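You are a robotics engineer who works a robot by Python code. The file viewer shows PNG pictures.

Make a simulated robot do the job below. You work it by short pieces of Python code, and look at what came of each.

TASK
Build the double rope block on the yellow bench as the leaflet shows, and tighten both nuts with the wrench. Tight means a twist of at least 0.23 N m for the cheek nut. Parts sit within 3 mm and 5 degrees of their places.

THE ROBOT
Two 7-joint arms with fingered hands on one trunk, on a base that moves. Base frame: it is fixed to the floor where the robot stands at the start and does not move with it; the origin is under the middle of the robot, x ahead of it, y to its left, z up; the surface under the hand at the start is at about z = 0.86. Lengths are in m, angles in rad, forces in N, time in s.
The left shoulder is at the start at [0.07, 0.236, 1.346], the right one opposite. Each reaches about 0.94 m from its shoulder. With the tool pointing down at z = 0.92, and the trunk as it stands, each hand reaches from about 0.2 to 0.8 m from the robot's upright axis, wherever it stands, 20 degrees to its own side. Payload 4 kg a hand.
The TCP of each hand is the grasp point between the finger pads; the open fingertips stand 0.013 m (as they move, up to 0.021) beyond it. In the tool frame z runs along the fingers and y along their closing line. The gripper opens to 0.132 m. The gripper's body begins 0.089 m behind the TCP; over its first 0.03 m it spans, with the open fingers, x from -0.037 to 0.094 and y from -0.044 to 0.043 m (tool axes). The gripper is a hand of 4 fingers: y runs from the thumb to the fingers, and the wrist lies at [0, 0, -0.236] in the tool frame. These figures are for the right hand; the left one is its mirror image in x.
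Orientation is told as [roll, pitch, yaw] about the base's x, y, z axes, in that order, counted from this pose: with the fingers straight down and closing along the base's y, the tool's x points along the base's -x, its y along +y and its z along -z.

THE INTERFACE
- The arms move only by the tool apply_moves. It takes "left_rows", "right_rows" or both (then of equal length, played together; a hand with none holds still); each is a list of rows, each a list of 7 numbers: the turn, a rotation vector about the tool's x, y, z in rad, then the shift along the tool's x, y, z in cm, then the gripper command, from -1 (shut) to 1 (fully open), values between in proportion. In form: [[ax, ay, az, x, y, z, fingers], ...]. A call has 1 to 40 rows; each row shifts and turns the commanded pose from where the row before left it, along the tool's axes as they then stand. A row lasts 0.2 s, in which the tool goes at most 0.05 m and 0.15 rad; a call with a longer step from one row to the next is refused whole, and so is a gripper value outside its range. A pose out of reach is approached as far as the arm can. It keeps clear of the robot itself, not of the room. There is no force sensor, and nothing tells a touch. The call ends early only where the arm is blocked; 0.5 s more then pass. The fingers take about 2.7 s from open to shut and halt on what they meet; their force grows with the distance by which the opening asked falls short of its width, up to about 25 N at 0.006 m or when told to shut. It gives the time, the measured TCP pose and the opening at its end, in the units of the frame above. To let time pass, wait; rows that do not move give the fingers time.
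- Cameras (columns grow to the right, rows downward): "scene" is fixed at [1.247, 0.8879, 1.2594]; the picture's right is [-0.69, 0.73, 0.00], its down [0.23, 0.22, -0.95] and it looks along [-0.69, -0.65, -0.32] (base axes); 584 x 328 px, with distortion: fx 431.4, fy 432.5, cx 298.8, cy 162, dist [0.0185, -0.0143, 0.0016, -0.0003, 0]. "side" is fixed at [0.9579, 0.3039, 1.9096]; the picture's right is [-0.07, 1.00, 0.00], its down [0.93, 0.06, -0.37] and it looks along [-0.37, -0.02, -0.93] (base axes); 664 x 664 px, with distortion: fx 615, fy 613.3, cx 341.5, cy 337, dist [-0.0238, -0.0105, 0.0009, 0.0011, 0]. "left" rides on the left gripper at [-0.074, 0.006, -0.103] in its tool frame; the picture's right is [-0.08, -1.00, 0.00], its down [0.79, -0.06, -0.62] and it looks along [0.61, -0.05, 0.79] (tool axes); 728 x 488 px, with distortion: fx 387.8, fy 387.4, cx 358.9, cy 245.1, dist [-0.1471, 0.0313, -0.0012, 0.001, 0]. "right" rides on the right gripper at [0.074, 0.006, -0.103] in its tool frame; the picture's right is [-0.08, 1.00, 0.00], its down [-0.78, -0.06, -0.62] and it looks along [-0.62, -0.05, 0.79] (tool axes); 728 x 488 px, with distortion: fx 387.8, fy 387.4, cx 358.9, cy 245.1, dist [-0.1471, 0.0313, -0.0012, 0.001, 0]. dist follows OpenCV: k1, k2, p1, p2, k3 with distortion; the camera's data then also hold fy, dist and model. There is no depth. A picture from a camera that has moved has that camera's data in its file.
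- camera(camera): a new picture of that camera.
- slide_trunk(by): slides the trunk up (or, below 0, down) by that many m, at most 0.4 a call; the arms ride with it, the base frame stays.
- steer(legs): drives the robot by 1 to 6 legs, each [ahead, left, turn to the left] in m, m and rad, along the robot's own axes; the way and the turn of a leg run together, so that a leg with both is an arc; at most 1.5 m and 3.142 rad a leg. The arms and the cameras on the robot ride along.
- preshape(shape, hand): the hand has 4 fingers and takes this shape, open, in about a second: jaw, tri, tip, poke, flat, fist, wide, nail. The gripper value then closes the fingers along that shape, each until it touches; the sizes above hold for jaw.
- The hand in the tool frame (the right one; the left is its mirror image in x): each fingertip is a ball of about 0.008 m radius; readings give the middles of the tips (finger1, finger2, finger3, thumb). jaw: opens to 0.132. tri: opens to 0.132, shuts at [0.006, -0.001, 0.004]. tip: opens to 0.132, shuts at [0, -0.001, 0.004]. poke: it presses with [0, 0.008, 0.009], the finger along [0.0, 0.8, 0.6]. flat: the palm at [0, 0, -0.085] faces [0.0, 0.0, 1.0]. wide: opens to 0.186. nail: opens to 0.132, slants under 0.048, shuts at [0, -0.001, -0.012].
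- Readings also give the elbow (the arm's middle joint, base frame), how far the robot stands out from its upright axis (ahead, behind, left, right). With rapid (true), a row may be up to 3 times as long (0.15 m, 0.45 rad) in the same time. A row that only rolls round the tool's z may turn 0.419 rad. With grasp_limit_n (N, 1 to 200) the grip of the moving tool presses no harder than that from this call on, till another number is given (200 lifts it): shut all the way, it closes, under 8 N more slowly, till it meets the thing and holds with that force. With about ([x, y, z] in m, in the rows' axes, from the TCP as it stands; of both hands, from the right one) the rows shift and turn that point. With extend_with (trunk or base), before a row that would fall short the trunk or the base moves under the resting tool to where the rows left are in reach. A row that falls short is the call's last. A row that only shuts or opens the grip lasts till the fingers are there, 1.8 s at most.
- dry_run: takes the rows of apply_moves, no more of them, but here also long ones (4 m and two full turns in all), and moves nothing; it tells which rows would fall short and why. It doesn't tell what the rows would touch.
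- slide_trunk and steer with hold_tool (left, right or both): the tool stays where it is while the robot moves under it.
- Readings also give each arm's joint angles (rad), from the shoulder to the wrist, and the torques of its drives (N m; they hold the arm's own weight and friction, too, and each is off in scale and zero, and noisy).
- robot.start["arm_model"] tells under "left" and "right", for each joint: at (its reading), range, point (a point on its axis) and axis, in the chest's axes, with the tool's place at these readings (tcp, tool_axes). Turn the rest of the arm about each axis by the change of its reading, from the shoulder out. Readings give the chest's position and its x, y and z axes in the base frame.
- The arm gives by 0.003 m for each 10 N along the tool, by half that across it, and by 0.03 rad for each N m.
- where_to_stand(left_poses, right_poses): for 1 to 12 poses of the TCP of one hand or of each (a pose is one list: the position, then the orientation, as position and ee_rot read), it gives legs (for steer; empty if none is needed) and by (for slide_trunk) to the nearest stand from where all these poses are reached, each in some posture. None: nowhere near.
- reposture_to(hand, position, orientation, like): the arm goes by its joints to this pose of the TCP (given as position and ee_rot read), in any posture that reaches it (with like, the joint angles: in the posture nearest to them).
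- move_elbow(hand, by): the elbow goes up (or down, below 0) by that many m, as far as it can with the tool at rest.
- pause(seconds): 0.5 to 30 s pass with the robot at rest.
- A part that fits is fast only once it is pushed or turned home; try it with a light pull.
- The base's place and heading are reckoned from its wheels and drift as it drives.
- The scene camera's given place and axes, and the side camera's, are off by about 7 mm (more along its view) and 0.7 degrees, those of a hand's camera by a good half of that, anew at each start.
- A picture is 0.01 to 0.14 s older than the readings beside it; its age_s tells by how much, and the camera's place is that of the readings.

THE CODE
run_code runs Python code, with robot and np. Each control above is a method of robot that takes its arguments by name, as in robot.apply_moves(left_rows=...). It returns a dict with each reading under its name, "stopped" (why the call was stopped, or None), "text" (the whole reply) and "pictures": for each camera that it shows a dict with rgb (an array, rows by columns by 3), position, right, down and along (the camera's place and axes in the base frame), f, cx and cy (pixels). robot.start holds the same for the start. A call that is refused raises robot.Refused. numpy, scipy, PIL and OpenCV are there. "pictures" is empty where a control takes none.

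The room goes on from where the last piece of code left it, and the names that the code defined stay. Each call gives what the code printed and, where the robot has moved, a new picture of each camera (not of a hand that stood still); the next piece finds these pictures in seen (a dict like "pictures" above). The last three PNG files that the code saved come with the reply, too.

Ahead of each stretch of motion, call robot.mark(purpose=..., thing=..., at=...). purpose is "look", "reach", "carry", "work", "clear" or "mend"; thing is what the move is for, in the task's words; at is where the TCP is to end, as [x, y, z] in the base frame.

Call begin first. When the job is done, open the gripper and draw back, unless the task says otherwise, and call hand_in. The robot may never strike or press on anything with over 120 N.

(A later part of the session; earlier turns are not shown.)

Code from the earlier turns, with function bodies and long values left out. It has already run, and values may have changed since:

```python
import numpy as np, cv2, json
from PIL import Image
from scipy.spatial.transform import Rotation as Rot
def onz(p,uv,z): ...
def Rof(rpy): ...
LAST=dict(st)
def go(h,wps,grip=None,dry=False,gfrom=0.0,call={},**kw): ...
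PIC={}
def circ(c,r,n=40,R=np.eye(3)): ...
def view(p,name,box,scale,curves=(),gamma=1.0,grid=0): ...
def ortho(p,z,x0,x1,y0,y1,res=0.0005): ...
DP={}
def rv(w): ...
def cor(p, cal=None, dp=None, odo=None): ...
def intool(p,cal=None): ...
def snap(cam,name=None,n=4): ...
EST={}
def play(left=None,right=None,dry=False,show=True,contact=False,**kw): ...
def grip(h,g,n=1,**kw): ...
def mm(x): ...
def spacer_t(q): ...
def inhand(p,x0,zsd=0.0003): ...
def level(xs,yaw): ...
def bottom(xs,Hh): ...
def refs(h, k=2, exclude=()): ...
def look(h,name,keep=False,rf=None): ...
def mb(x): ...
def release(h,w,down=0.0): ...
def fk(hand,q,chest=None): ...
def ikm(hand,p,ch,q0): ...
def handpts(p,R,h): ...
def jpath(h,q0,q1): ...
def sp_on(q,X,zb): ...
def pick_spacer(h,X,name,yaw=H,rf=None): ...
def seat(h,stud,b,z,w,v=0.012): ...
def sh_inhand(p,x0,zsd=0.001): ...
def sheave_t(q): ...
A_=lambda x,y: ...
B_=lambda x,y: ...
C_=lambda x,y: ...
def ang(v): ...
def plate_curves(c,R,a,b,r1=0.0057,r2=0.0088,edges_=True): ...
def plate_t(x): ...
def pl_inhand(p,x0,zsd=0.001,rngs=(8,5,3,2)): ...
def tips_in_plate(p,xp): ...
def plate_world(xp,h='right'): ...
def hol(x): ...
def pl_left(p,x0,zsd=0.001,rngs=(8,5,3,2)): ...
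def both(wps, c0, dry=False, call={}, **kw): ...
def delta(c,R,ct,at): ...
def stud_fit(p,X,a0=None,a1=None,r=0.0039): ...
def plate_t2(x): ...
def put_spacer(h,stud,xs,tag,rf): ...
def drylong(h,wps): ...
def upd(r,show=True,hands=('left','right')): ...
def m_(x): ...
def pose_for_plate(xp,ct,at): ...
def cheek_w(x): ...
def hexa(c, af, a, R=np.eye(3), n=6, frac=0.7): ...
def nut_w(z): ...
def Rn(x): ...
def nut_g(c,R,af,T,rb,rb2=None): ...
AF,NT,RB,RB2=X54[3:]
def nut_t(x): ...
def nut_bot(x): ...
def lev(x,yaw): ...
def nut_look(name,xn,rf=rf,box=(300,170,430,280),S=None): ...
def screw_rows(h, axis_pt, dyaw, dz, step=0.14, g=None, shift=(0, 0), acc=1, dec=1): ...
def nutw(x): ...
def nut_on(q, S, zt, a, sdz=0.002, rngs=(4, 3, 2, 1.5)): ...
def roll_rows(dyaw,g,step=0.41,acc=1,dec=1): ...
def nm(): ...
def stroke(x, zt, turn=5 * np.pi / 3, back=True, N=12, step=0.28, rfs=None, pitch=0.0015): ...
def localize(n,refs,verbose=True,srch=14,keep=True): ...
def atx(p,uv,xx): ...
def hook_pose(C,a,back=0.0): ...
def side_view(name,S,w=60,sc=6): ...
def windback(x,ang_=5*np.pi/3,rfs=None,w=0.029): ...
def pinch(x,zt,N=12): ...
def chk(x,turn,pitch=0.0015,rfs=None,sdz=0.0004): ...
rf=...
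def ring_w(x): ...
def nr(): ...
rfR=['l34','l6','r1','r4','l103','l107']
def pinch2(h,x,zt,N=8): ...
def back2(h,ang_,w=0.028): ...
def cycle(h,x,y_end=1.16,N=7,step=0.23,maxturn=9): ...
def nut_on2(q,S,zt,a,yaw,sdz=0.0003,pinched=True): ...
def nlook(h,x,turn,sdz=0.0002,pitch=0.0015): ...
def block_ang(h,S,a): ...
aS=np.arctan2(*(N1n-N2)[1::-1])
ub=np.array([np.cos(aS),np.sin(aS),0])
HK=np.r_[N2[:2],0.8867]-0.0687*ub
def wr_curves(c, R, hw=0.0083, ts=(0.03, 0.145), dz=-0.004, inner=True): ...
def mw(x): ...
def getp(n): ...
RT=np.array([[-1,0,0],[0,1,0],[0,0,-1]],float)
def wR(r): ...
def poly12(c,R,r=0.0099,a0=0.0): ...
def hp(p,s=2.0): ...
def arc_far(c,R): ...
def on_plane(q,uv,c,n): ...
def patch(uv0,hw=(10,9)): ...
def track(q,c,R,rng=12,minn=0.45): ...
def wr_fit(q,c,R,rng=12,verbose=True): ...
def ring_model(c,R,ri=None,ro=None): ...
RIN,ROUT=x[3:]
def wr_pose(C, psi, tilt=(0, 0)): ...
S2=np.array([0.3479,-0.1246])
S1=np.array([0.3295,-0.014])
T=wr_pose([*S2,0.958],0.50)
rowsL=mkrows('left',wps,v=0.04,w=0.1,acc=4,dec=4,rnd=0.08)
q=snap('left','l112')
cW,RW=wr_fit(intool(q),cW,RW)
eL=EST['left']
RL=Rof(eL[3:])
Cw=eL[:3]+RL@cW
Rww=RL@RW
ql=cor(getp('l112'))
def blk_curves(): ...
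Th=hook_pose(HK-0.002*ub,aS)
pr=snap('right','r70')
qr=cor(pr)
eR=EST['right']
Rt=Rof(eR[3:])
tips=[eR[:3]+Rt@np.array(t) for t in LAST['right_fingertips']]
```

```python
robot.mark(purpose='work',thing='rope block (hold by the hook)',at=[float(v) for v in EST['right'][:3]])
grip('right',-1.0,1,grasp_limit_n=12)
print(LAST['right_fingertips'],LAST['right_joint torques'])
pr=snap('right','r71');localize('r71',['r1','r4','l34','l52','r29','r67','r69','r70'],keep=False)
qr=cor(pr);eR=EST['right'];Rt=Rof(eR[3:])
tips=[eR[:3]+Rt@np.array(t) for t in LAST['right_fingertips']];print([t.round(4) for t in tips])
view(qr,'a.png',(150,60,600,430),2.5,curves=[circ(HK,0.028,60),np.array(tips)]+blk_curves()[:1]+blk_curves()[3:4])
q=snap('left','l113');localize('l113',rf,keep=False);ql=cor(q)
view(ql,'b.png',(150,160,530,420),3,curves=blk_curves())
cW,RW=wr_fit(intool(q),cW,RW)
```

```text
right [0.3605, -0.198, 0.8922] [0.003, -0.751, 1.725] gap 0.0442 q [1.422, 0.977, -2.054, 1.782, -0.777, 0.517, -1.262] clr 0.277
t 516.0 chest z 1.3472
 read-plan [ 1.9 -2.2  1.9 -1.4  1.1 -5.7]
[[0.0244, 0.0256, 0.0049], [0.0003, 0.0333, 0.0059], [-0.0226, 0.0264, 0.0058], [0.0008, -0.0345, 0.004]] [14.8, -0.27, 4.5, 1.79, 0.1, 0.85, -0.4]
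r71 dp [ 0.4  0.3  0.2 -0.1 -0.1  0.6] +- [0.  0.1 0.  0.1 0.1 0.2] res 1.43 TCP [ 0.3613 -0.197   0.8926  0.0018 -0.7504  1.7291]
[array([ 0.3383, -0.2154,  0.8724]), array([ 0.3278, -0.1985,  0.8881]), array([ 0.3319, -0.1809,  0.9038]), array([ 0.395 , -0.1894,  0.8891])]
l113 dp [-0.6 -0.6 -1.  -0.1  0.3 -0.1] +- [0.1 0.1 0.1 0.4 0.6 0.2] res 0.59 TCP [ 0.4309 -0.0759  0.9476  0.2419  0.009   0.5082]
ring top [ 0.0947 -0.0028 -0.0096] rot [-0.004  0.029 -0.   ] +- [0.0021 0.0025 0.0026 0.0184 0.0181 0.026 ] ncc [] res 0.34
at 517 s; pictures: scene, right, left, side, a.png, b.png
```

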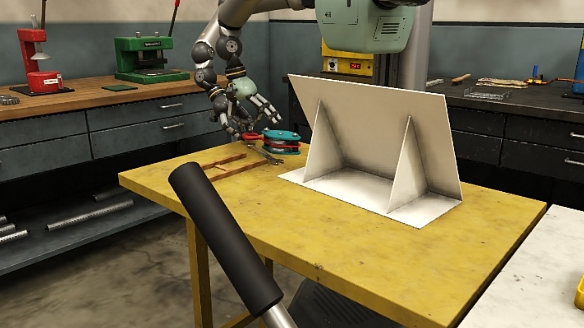

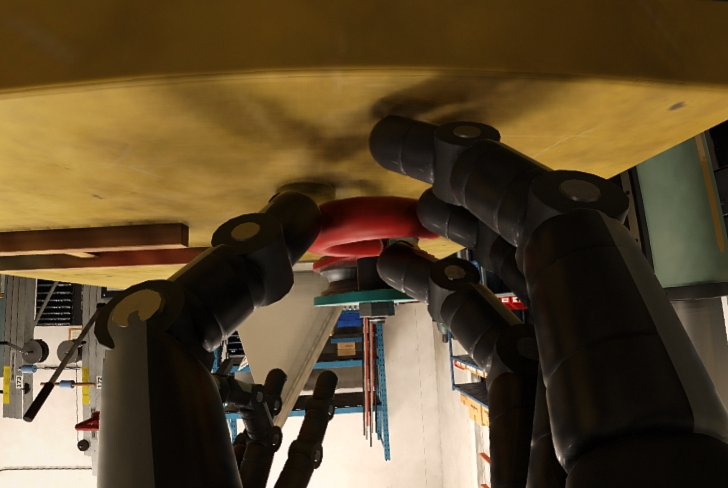

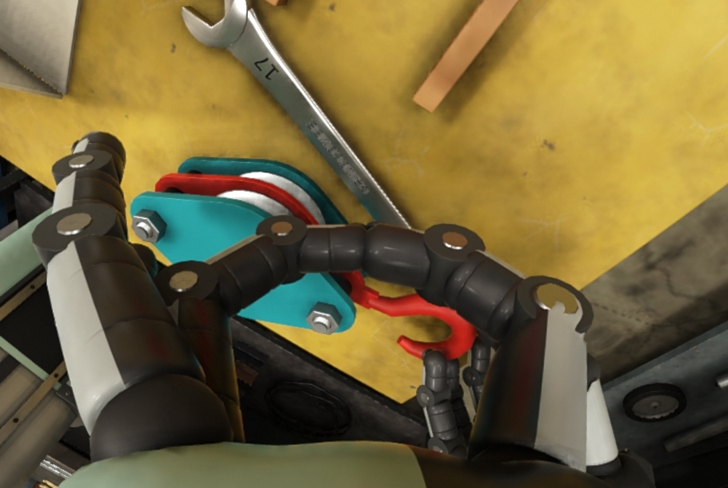

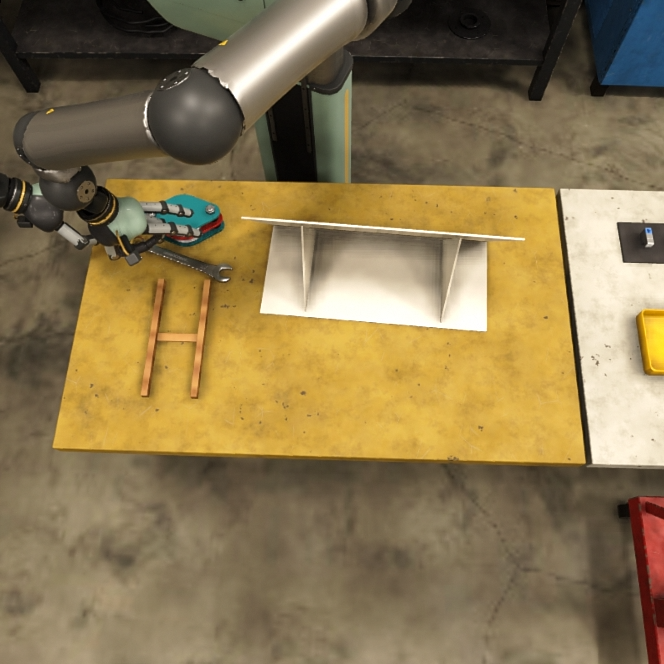

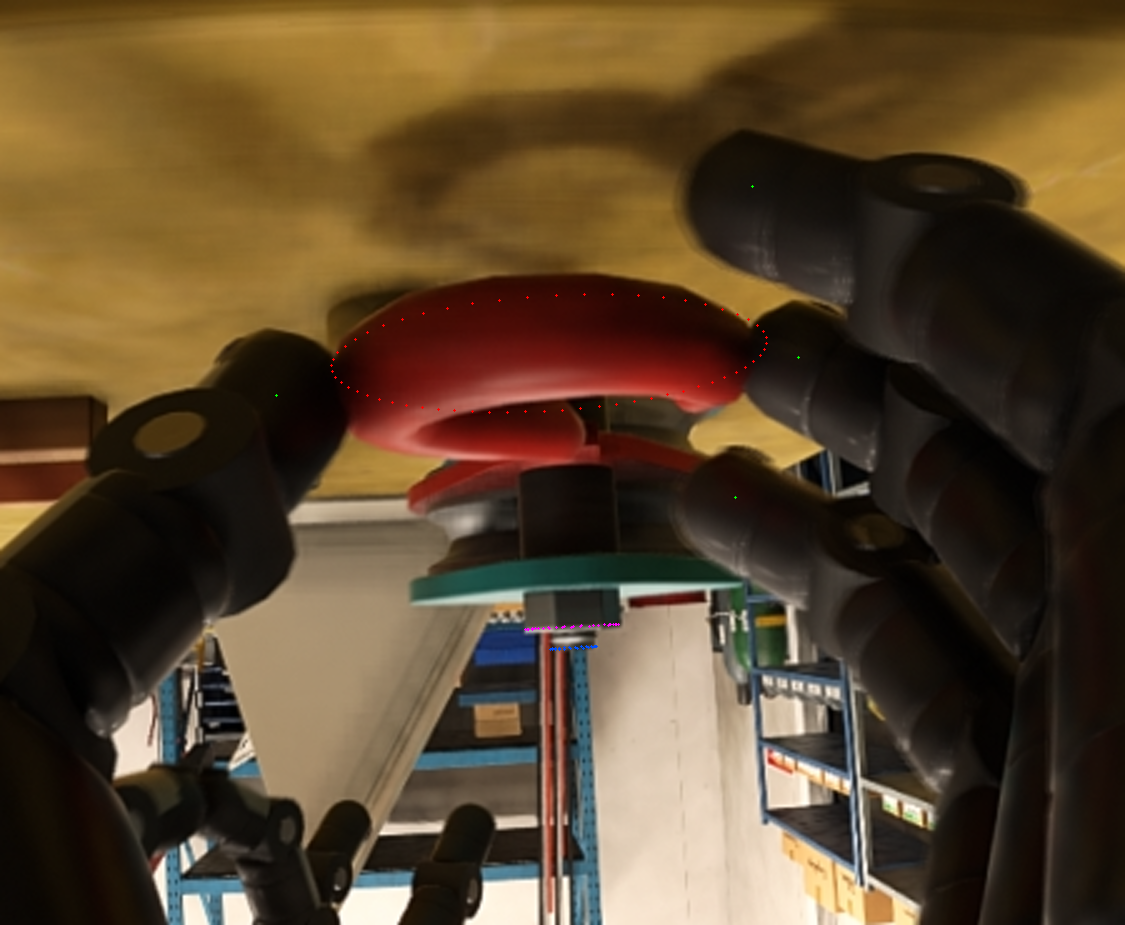

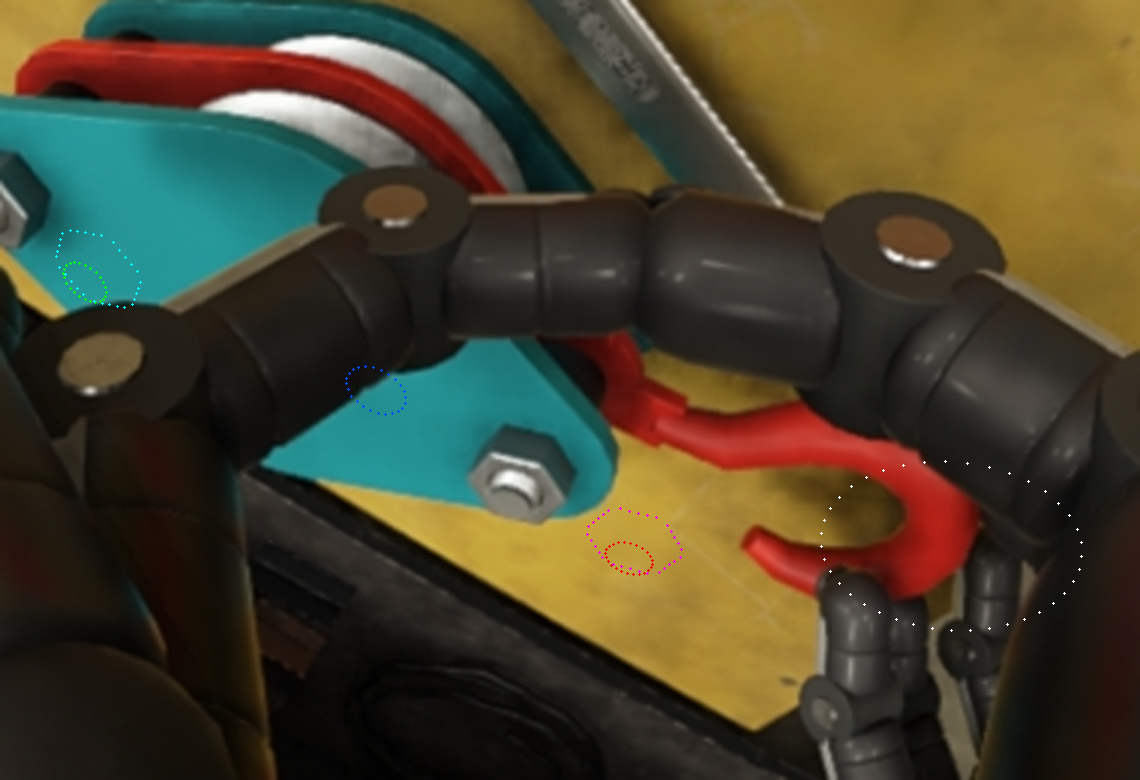

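```python
r=robot.camera(camera='right');upd(r)
print(LAST['right_fingertips'],LAST['right_joint torques'],LAST['left_fingertips'])
pr=snap('right','r72');q=snap('left','l114');s=snap('side','s6');c=snap('scene','c8')
localize('r72',['r1','r4','l34','l52','r29','r67','r69','r70'],keep=False);localize('l114',rf,keep=False)
view(pr,'a.png',(150,60,600,430),2.5,gamma=0.7)
view(s,'b.png',(40,160,280,330),5,grid=20)
view(c,'c.png',(190,90,330,190),8,grid=20)
```

```text
left [0.4299, -0.0766, 0.9481] [0.242, 0.01, 0.506] gap 0.0 q [1.719, -0.134, -2.049, 1.545, -1.215, 0.354, -0.654] clr 0.162
right [0.3605, -0.198, 0.8922] [0.003, -0.751, 1.725] gap 0.0442 q [1.422, 0.977, -2.054, 1.782, -0.777, 0.517, -1.262] clr 0.277
t 516.0 chest z 1.3472
[[0.0244, 0.0256, 0.0049], [0.0003, 0.0333, 0.0059], [-0.0226, 0.0264, 0.0058], [0.0008, -0.0345, 0.004]] [14.8, -0.27, 4.5, 1.79, 0.1, 0.85, -0.4] [[-0.023, 0.1023, -0.0116], [-0.0004, 0.005, -0.0102], [0.023, 0.1009, -0.0109], [-0.0005, -0.0115, -0.0134]]
r72 dp [-1.4  0.6 -2.4  4.1  0.8 -0.5] +- [0.1 0.1 0.  0.1 0.3 0.6] res 1.62 TCP [ 0.3589 -0.197   0.8898  0.0039 -0.7536  1.7299]
l114 dp [-0.7 -0.6 -1.  -0.2  0.2 -0. ] +- [0.1 0.1 0.1 0.4 0.6 0.2] res 0.58 TCP [ 0.4309 -0.0759  0.9476  0.2418  0.009   0.5083]
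at 517 s; pictures: a.png, b.png, c.png
```

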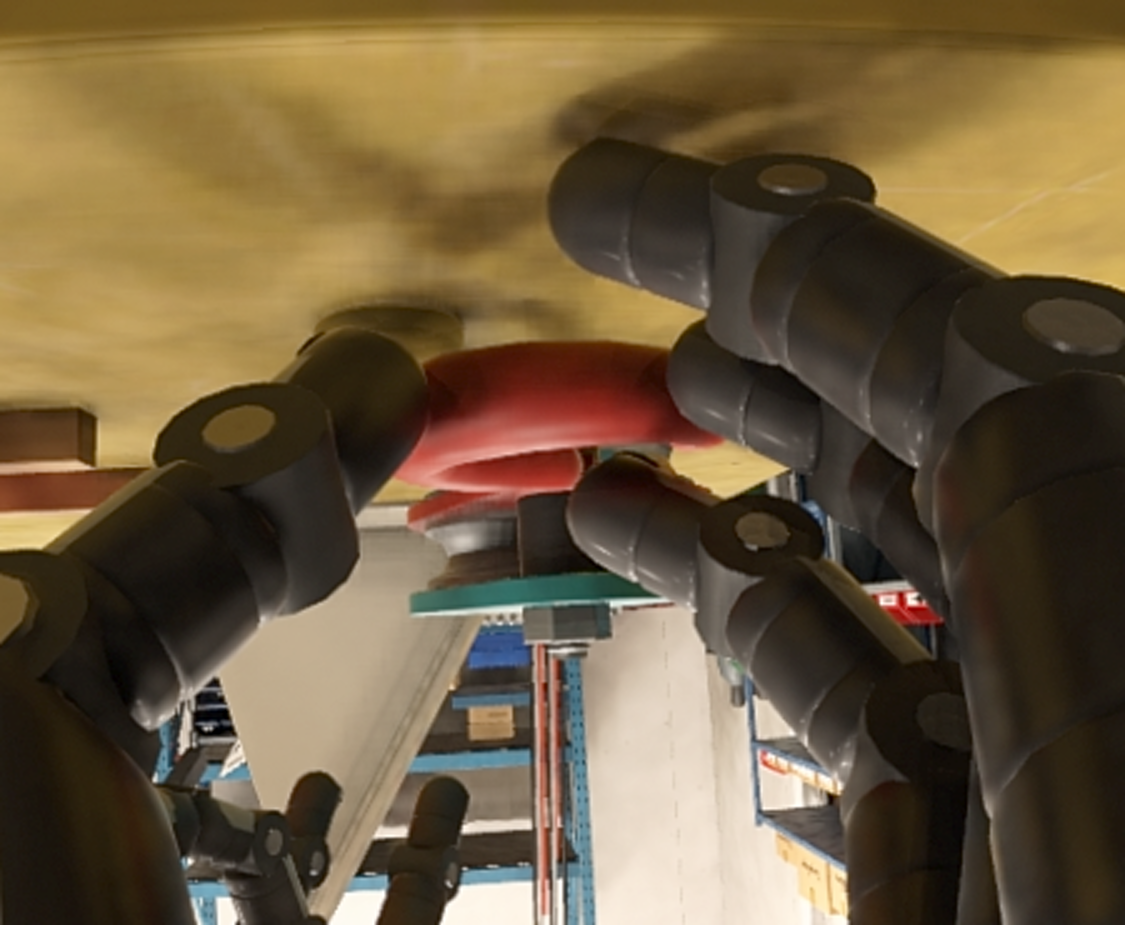

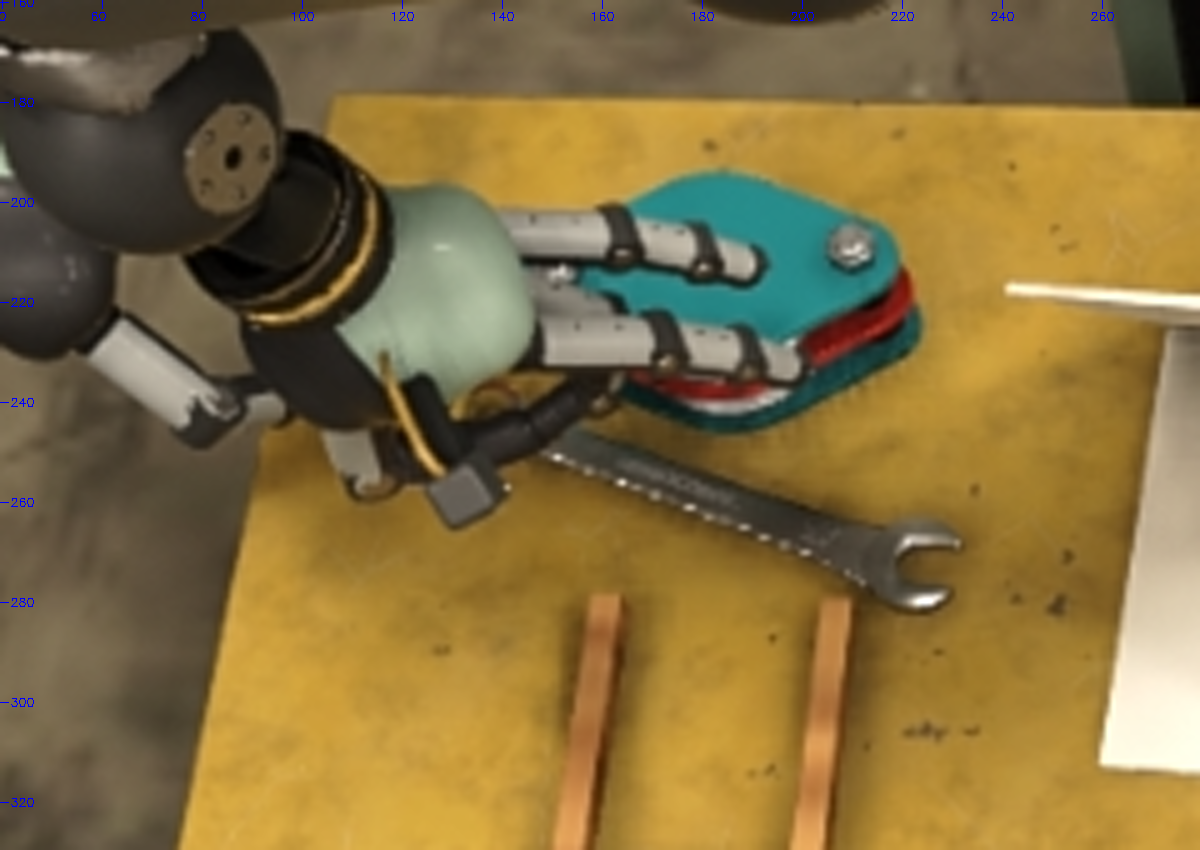

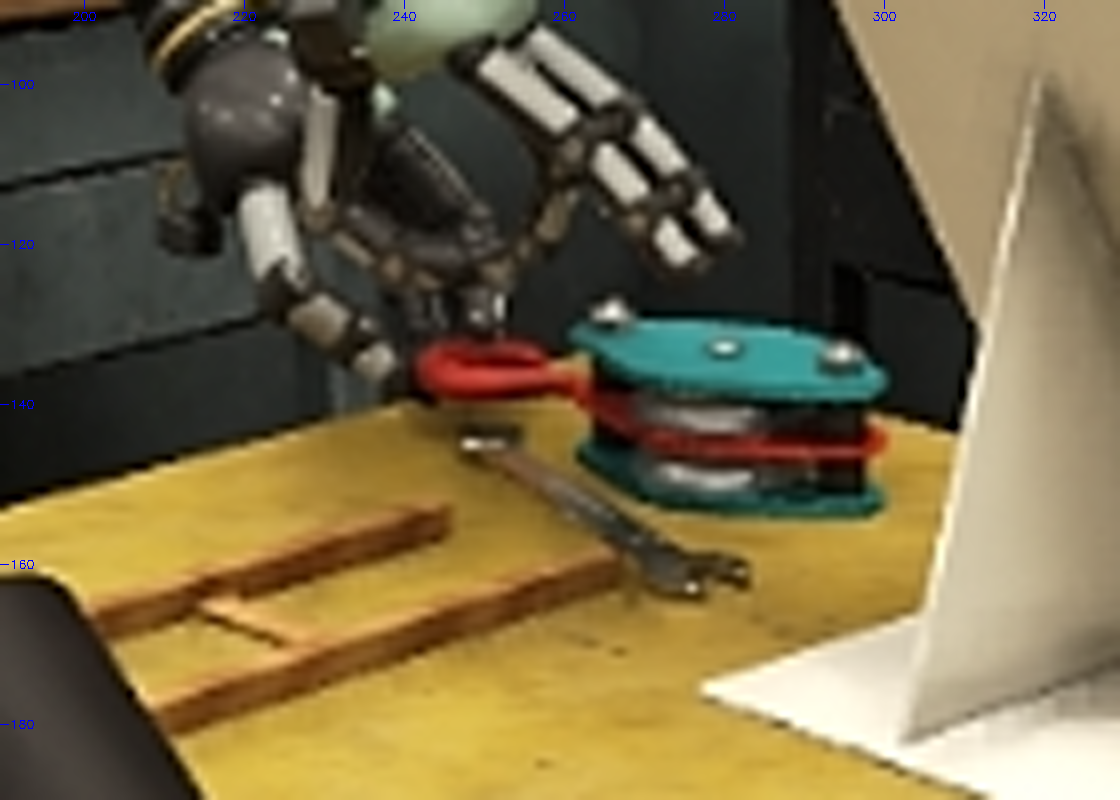

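```python
a=view(getp('r69'),None,(170,305,410,375),5,gamma=0.6);b=view(getp('r70'),None,(175,345,415,415),5,gamma=0.6);c=view(getp('r72'),None,(175,345,415,415),5,gamma=0.6)
Image.fromarray(np.vstack([a,b,c])).save('a.png')
a=view(getp('l110'),None,(270,195,460,295),6,gamma=0.6);b=view(getp('l111'),None,(270,195,460,295),6,gamma=0.6);c=view(getp('l112'),None,(270,195,460,295),6,gamma=0.6);d=view(getp('l114'),None,(270,195,460,295),6,gamma=0.6)
Image.fromarray(np.vstack([np.hstack([a,b]),np.hstack([c,d])])).save('b.png')
view(getp('l114'),'c.png',(160,0,430,240),4)
```

```text
at 517 s; pictures: a.png, c.png
```

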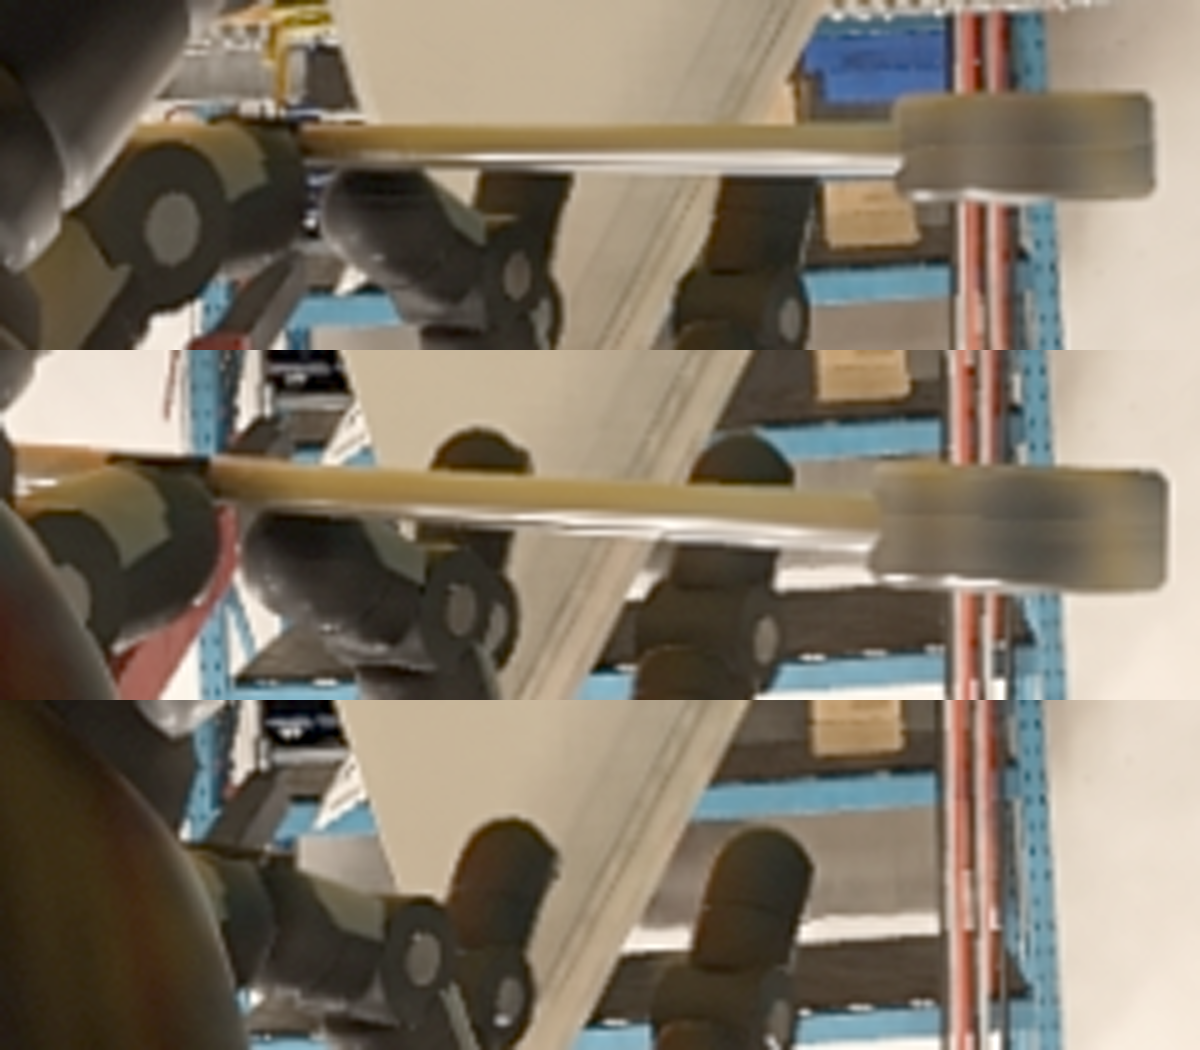

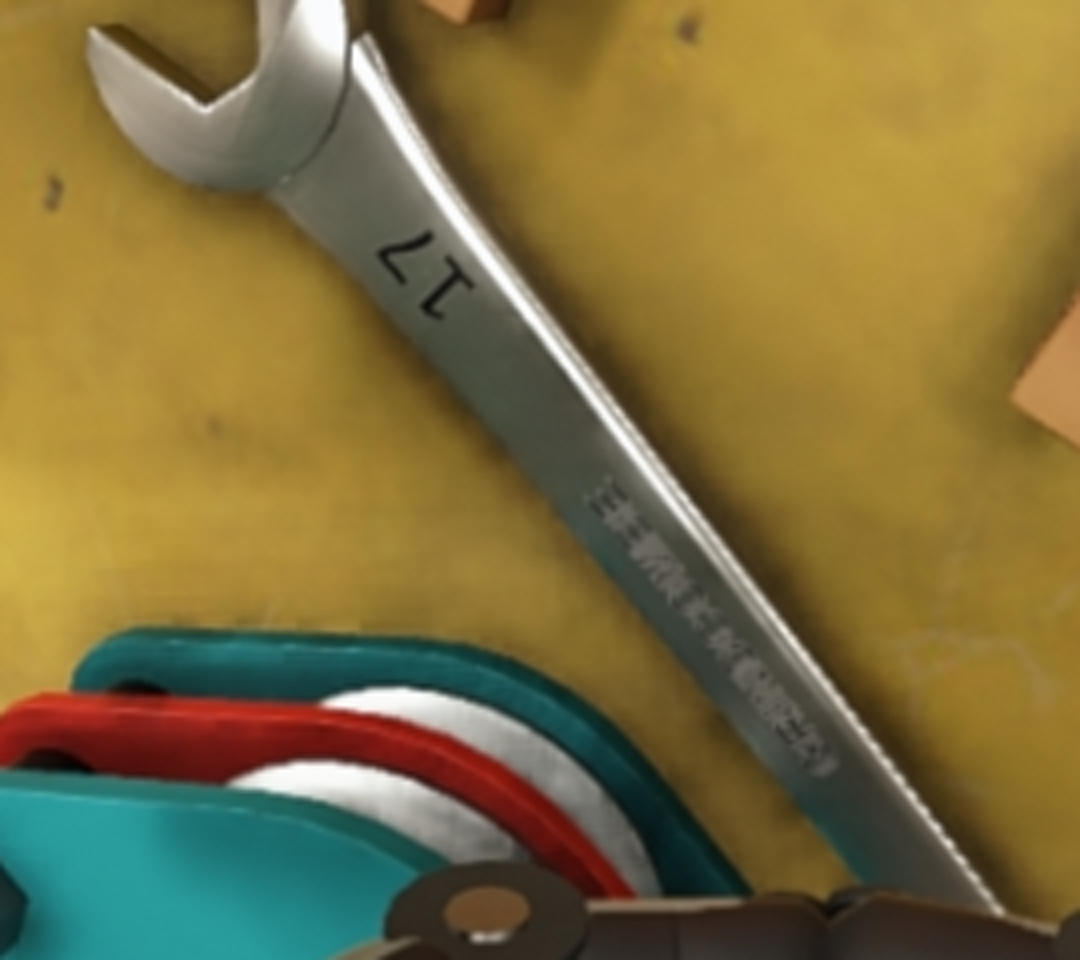

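```python
cW,RW=wr_fit(intool(getp('l112')),np.array([0.0974,-0.0008,-0.0093]),rv([0.152,0,0.007])@RT)
eL=np.array([0.4312,-0.0758,0.9472,0.2416,0.0098,0.5086]);RL=Rof(eL[3:]);Cw=eL[:3]+RL@cW+[0.0011,0.0003,0.0003];Rww=RL@RW
t=np.linspace(0.02,0.16,30)
cv=[circ(Cw,ROUT,40,Rww),circ(Cw-Rww[:,2]*0.0108,ROUT,40,Rww),Cw+np.c_[t,-0.0075+0*t,-0.008+0*t]@Rww.T,Cw+np.c_[t,-0.0075+0*t,-0.0028+0*t]@Rww.T]
a=view(cor(getp('r69')),None,(170,305,410,365),5,gamma=0.6,curves=cv);b=view(cor(getp('r70')),None,(175,350,415,410),5,gamma=0.6,curves=cv)
Image.fromarray(np.vstack([a,b])).save('a.png')
a=view(getp('l110'),None,(285,200,445,290),4,gamma=0.55);b=view(getp('l111'),None,(285,200,445,290),4,gamma=0.55);c=view(getp('l112'),None,(285,200,445,290),4,gamma=0.55);d=view(getp('l114'),None,(285,200,445,290),4,gamma=0.55)
Image.fromarray(np.vstack([np.hstack([a,b]),np.hstack([c,d])])).save('b.png')
ql=cor(getp('l114'))
```

```text
ring top [ 0.0973 -0.0008 -0.0093] rot [ 0.151 -0.002  0.008] +- [0.0002 0.     0.0003 0.0083 0.0021 0.0006] ncc [0.91, 0.91, 0.86, 0.87, 0.9, 0.92, 0.97] res 0.43
at 517 s; pictures: a.png, b.png
```

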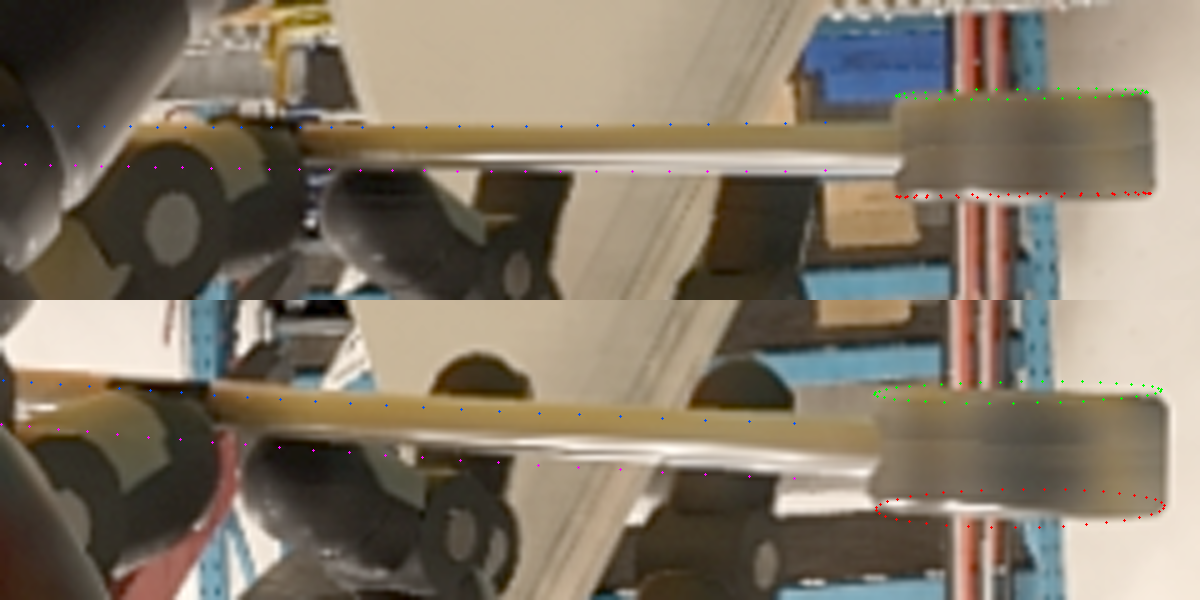

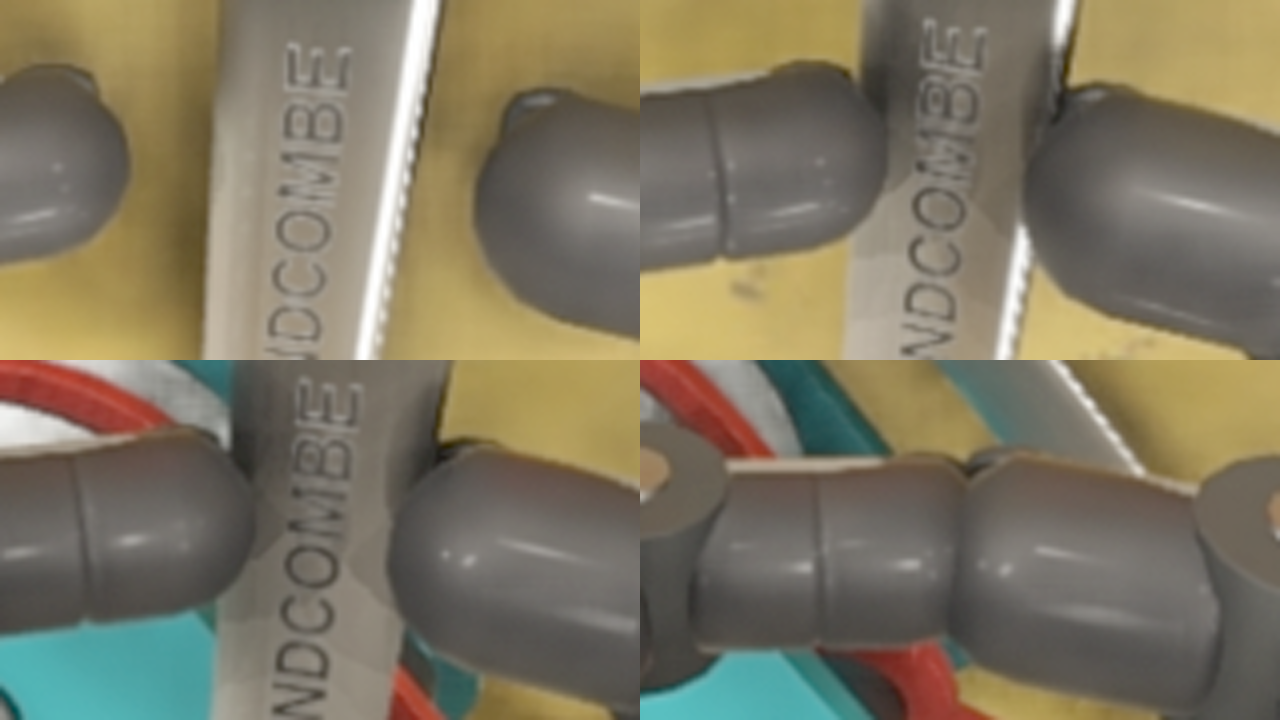

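```python
r=robot.pause(seconds=0.5);upd(r);print(LAST['right_fingertips'],LAST['right_joint torques'],LAST['left_joint torques'])
q=snap('left','l115');localize('l115',rf,keep=False);ql=cor(q)
def gridim(im,x0,y0,res,step=0.02):
    im=np.ascontiguousarray(im)
    for x in np.arange(np.ceil(x0/step)*step,x0+im.shape[0]*res,step):
        Y=int((x-x0)/res);cv2.line(im,(0,Y),(8,Y),(0,0,255),1);cv2.putText(im,'%.2f'%x,(10,Y+4),0,0.4,(0,0,255),1)
        for y in np.arange(np.ceil(y0/step)*step,y0+im.shape[1]*res,step): cv2.circle(im,(int((y-y0)/res),Y),1,(0,0,255),-1)
    for y in np.arange(np.ceil(y0/step)*step,y0+im.shape[1]*res,step):
        X=int((y-y0)/res);cv2.putText(im,'%.2f'%y,(X-16,14),0,0.4,(0,0,255),1)
    return im
Image.fromarray(gridim(ortho(ql,0.868,0.27,0.56,-0.23,0.14,0.00033),0.27,-0.23,0.00033)).save('a.png')
s=getp('s6');qs=cor(s,dp=DP.get('s1',np.zeros(6)))
print([k for k in DP if k[0] in 'sc'])
Image.fromarray(gridim(ortho(qs,0.868,0.27,0.72,-0.23,0.2,0.0004),0.27,-0.23,0.0004)).save('b.png')
a=onz(ql,[[321,323],[143,231]],0.9254);print(a)
```

```text
left [0.43, -0.0759, 0.9479] [0.242, 0.01, 0.506] gap 0.0 q [1.719, -0.133, -2.049, 1.548, -1.215, 0.353, -0.653] clr 0.161
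right [0.3597, -0.1973, 0.8902] [0.005, -0.749, 1.728] gap 0.011 q [1.421, 0.974, -2.056, 1.782, -0.775, 0.513, -1.264] clr 0.277
t 517.6 chest z 1.3471
[[0.0223, 0.0045, 0.0071], [0.0005, 0.0244, 0.0044], [-0.023, 0.0044, 0.006], [0.0002, -0.0183, 0.0031]] [18.2, 0.8, 5.8, 2.54, 0.45, 1.36, -0.24] [18.6, 1.61, 8.06, -1.04, -0.3, 0.19, -0.08]
l115 dp [-0.5 -0.7 -0.9 -0.7  0.5  0. ] +- [0.1 0.1 0.1 0.4 0.6 0.2] res 0.54 TCP [ 0.4313 -0.0754  0.9475  0.2415  0.0096  0.5084]
[]
[[ 0.3473 -0.0991  0.9254]
 [ 0.3293  0.0092  0.9254]]
at 518 s; pictures: scene, right, side, a.png, b.png
```

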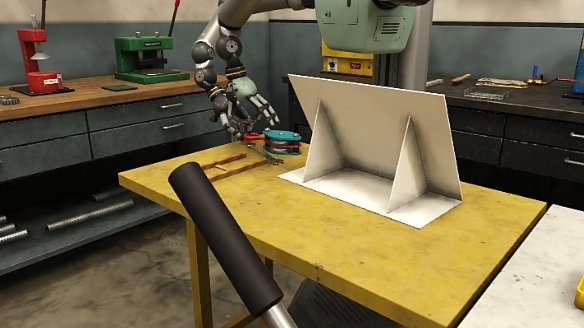

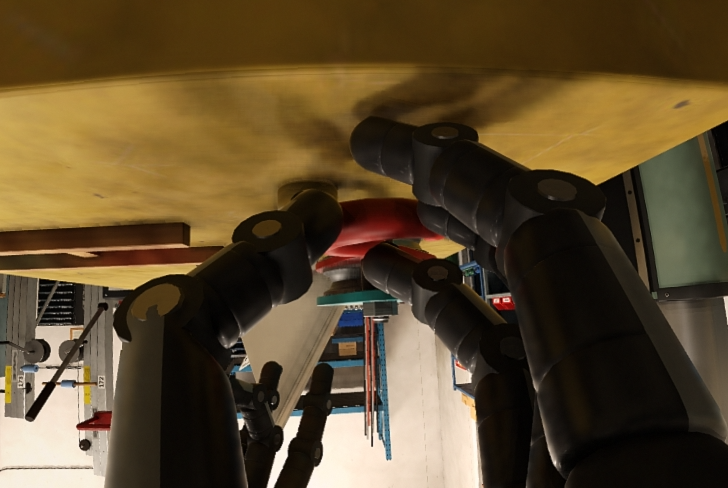

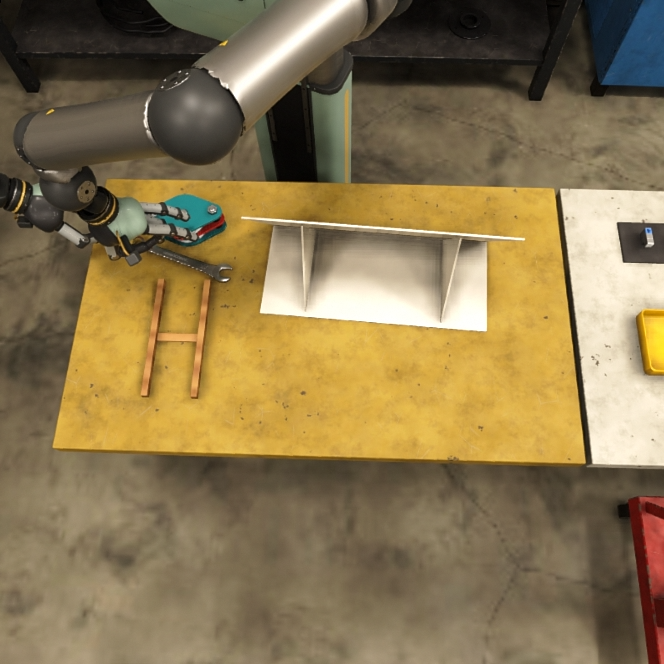

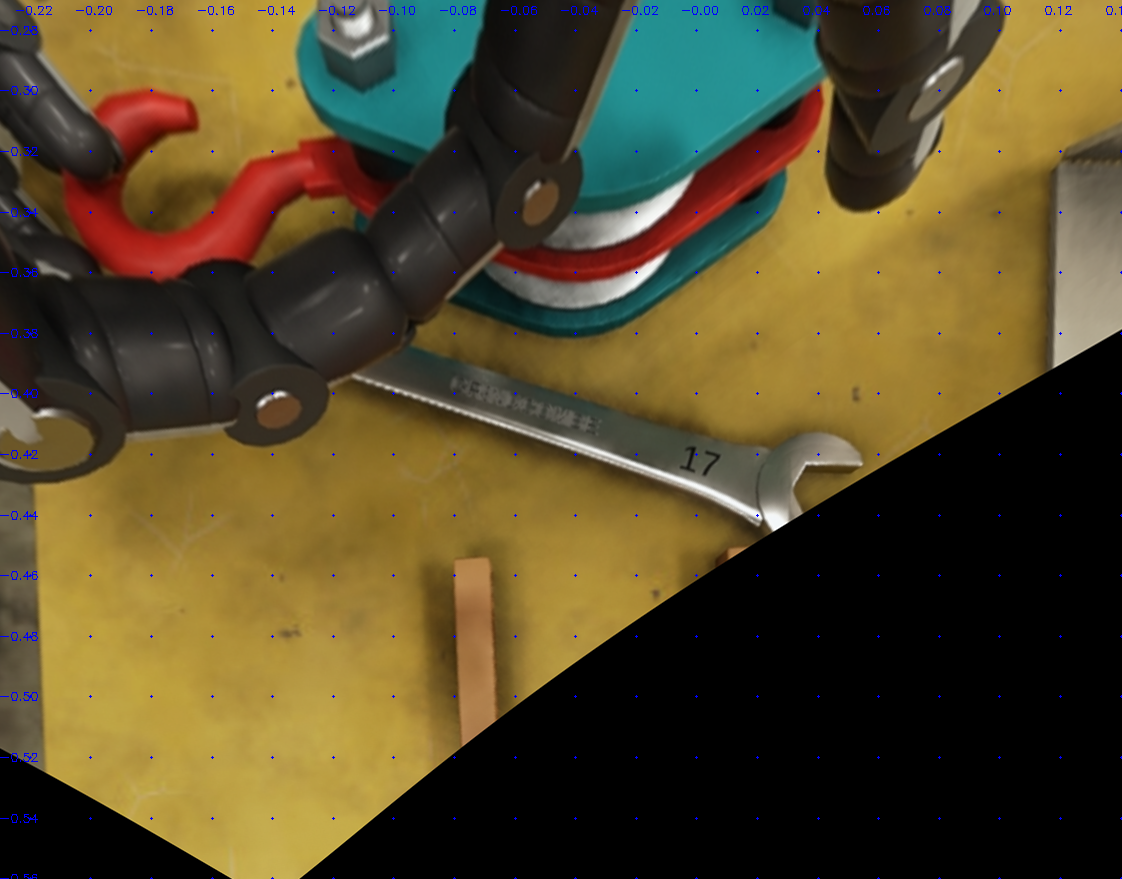

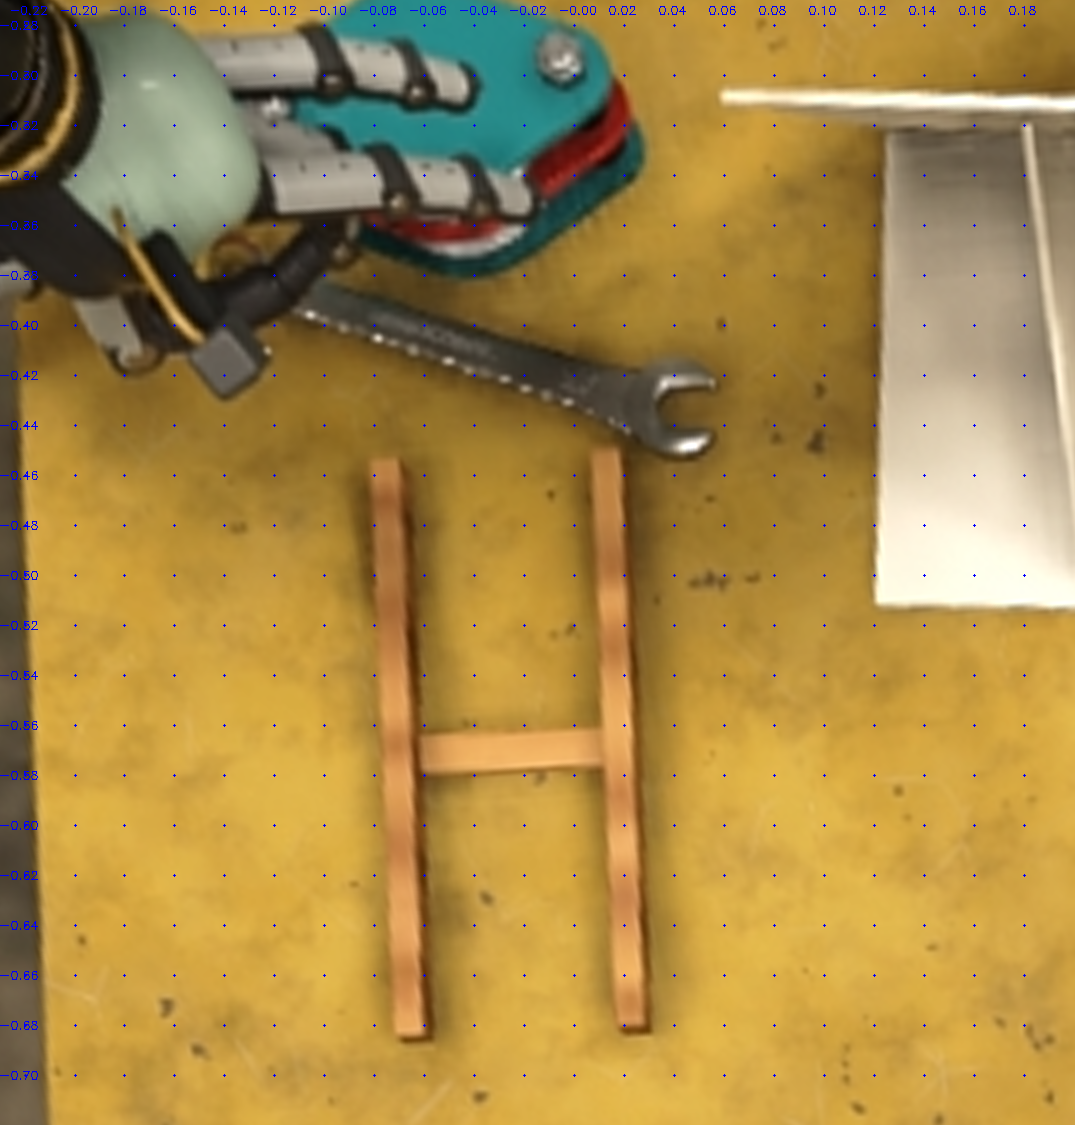

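```python
robot.mark(purpose='mend',thing='rope block (stop pushing the hook)',at=[float(v) for v in EST['right'][:3]])
grip('right',0.0,1,grasp_limit_n=12)
print(LAST['right_fingertips'],LAST['right_joint torques'])
q=snap('left','l116');localize('l116',rf,keep=False);pr=snap('right','r73');localize('r73',['r1','r4','l34','l52','r29','r67','r69','r70'],keep=False)
print(list(PIC['l116'].keys()))
print([(k,round(v.get('t',-1),1)) if 't' in v else k for k,v in PIC.items()])
```

```text
right [0.358, -0.1963, 0.8909] [0.004, -0.749, 1.728] gap 0.0647 q [1.419, 0.974, -2.056, 1.782, -0.775, 0.515, -1.262] clr 0.275
t 519.2 chest z 1.3468
 read-plan [0.4 1.5 1.1 0.1 4.6 0.7]
[[0.0225, 0.0403, 0.0064], [-0.0002, 0.0398, 0.0064], [-0.0233, 0.0409, 0.0043], [0.0001, -0.0416, 0.0041]] [19.94, 2.9, 5.82, 0.48, 0.24, 0.65, -0.26]
l116 dp [-0.3 -0.7 -1.  -0.6  1.  -0. ] +- [0.1 0.1 0.1 0.4 0.7 0.2] res 0.54 TCP [ 0.4309 -0.0753  0.9475  0.2417  0.01    0.5082]
r73 dp [ 0.2  1.2 -0.9  1.6  0.3  0.8] +- [0.1 0.1 0.  0.1 0.1 0.2] res 2.05 TCP [ 0.3595 -0.195   0.8904  0.0046 -0.7511  1.7321]
['position', 'right', 'down', 'along', 'f', 'cx', 'cy', 'fy', 'dist', 'model', 'age_s', 'rgb', 'tcp', 'rpy', 'tips', 'hand', 'cam', 'name', 'stand', 'raw']
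['r0', 'l0', 's0', 'c0', 'l1', 'r1', 's1', 'c1', 'r2', 'r3', 'r4', 's2', 'c2', 'r5', 'r6', 'r7', 'r8', 'r9', 'r10', 'r11', 'r12', 'r14', 'l2', 's3', 'l3', 'l4', 'l5', 'l6', 'l7a', 'l7b', 'l8', 'l9', 'l10', 'l11', 'l12', 'l13', 'l14', 'l15', 'l16', 'r15', 'r16', 'r17', 'r18', 'r19', 'r20', 'r21', 'r22', 'r23', 'r24', 's4', 'l17', 'r25', 'l18', 'r26', 'l19', 'l20', 'l21', 'r27', 'l22', 'l23', 'l24', 'c5', 'l25', 'l26', 'l27', 'l28', 'l29a', 'l29b', 'l30', 'l31', 'l32', 'l33', 'l34', 'l35a', 'l35b', 'l36', 'l37', 'l38', 'l39', 'l40', 'l41', 'l42', 'l43', 'l44', 'l45', 'l46', 'l47', 'l48', 'l49', 'l50', 'l51', 'l52', 'l53', 'c6', 'l54', 'l55', 'l56', 'l57', 'l58', 'l59', 'l60', 'l61', 'l62', 'l63', 'l64', 'l65', 'l66', 'l67', 's5', 'l68', 'l69', 'l70', 'l71', 'l72', 'l73', 'r28', 'r29', 'r30', 'r31', 'l74', 'r32', 'l75', 'r33', 'l76', 'tmp', 'l77', 'l78', 'l79', 'l80', 'l81', 'l82', 'l83', 'l84', 'l85', 'l86', 'l87', 'l88', 'l89', 'l90', 'l91', 'l92', 'r34', 'l93', 'l94', 'l95', 'l96', 'l97', 'l98', 'r35', 'l99', 'l100', 'l101', 'l102', 'l103', 'l104', 'r36', 'l105', 'l106', 'l107', 'r37', 'l108', 'r38', 'r39', 'r40', 'r41', 'r42', 'r43', 'r44', 'r45', 'r46', 'r47', 'r48', 'r49', 'r50', 'r51', 'r52', 'r53', 'r54', 'r55', 'r56', 'r57', 'r58', 'r59', 'r60', 'r61', 'r62', 'r63', 'r64', 'r65', 'r66', 'r67', 'l109', 'l110', 'r68', 'tmpL', 'tmpR', 'tmpS', 'l111', 'c7', 'l112', 'r69', 'r70', 'r71', 'l113', 'r72', 'l114', 's6', 'c8', 'l115', 'l116', 'r73']
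at 519 s; pictures: scene, right, side
```

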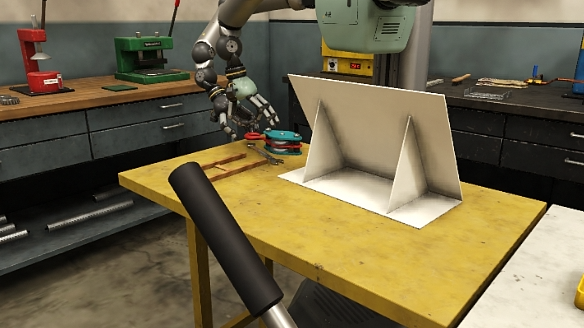

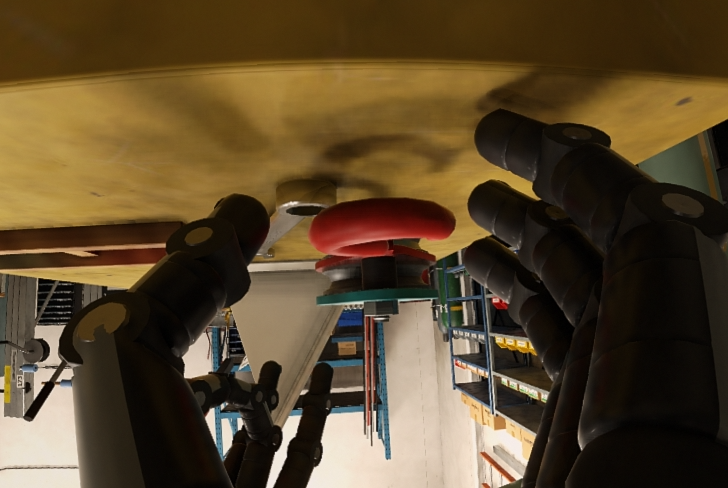

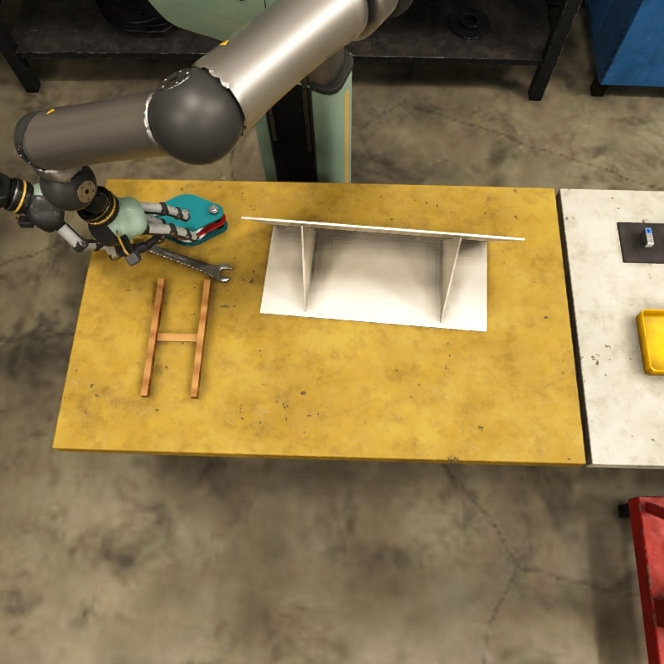

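```python
def montage(names,cols,sc,fn):
    ims=[]
    for n in names:
        im=cv2.resize(PIC[n]['rgb'],None,fx=sc,fy=sc,interpolation=cv2.INTER_AREA).copy();cv2.putText(im,n,(4,14),0,0.5,(255,0,0),2);ims.append(im)
    while len(ims)%cols: ims.append(0*ims[0])
    Image.fromarray(np.vstack([np.hstack(ims[i:i+cols]) for i in range(0,len(ims),cols)])).save(fn)
L=[k for k in PIC if k[0]=='l' and k[1].isdigit()]
montage(L[2:32],6,0.3,'a.png');montage(L[32:62],6,0.3,'b.png')
montage([k for k in PIC if k[0]=='r'][2:32],6,0.3,'c.png')
```

```text
at 519 s; pictures: a.png, b.png, c.png
```

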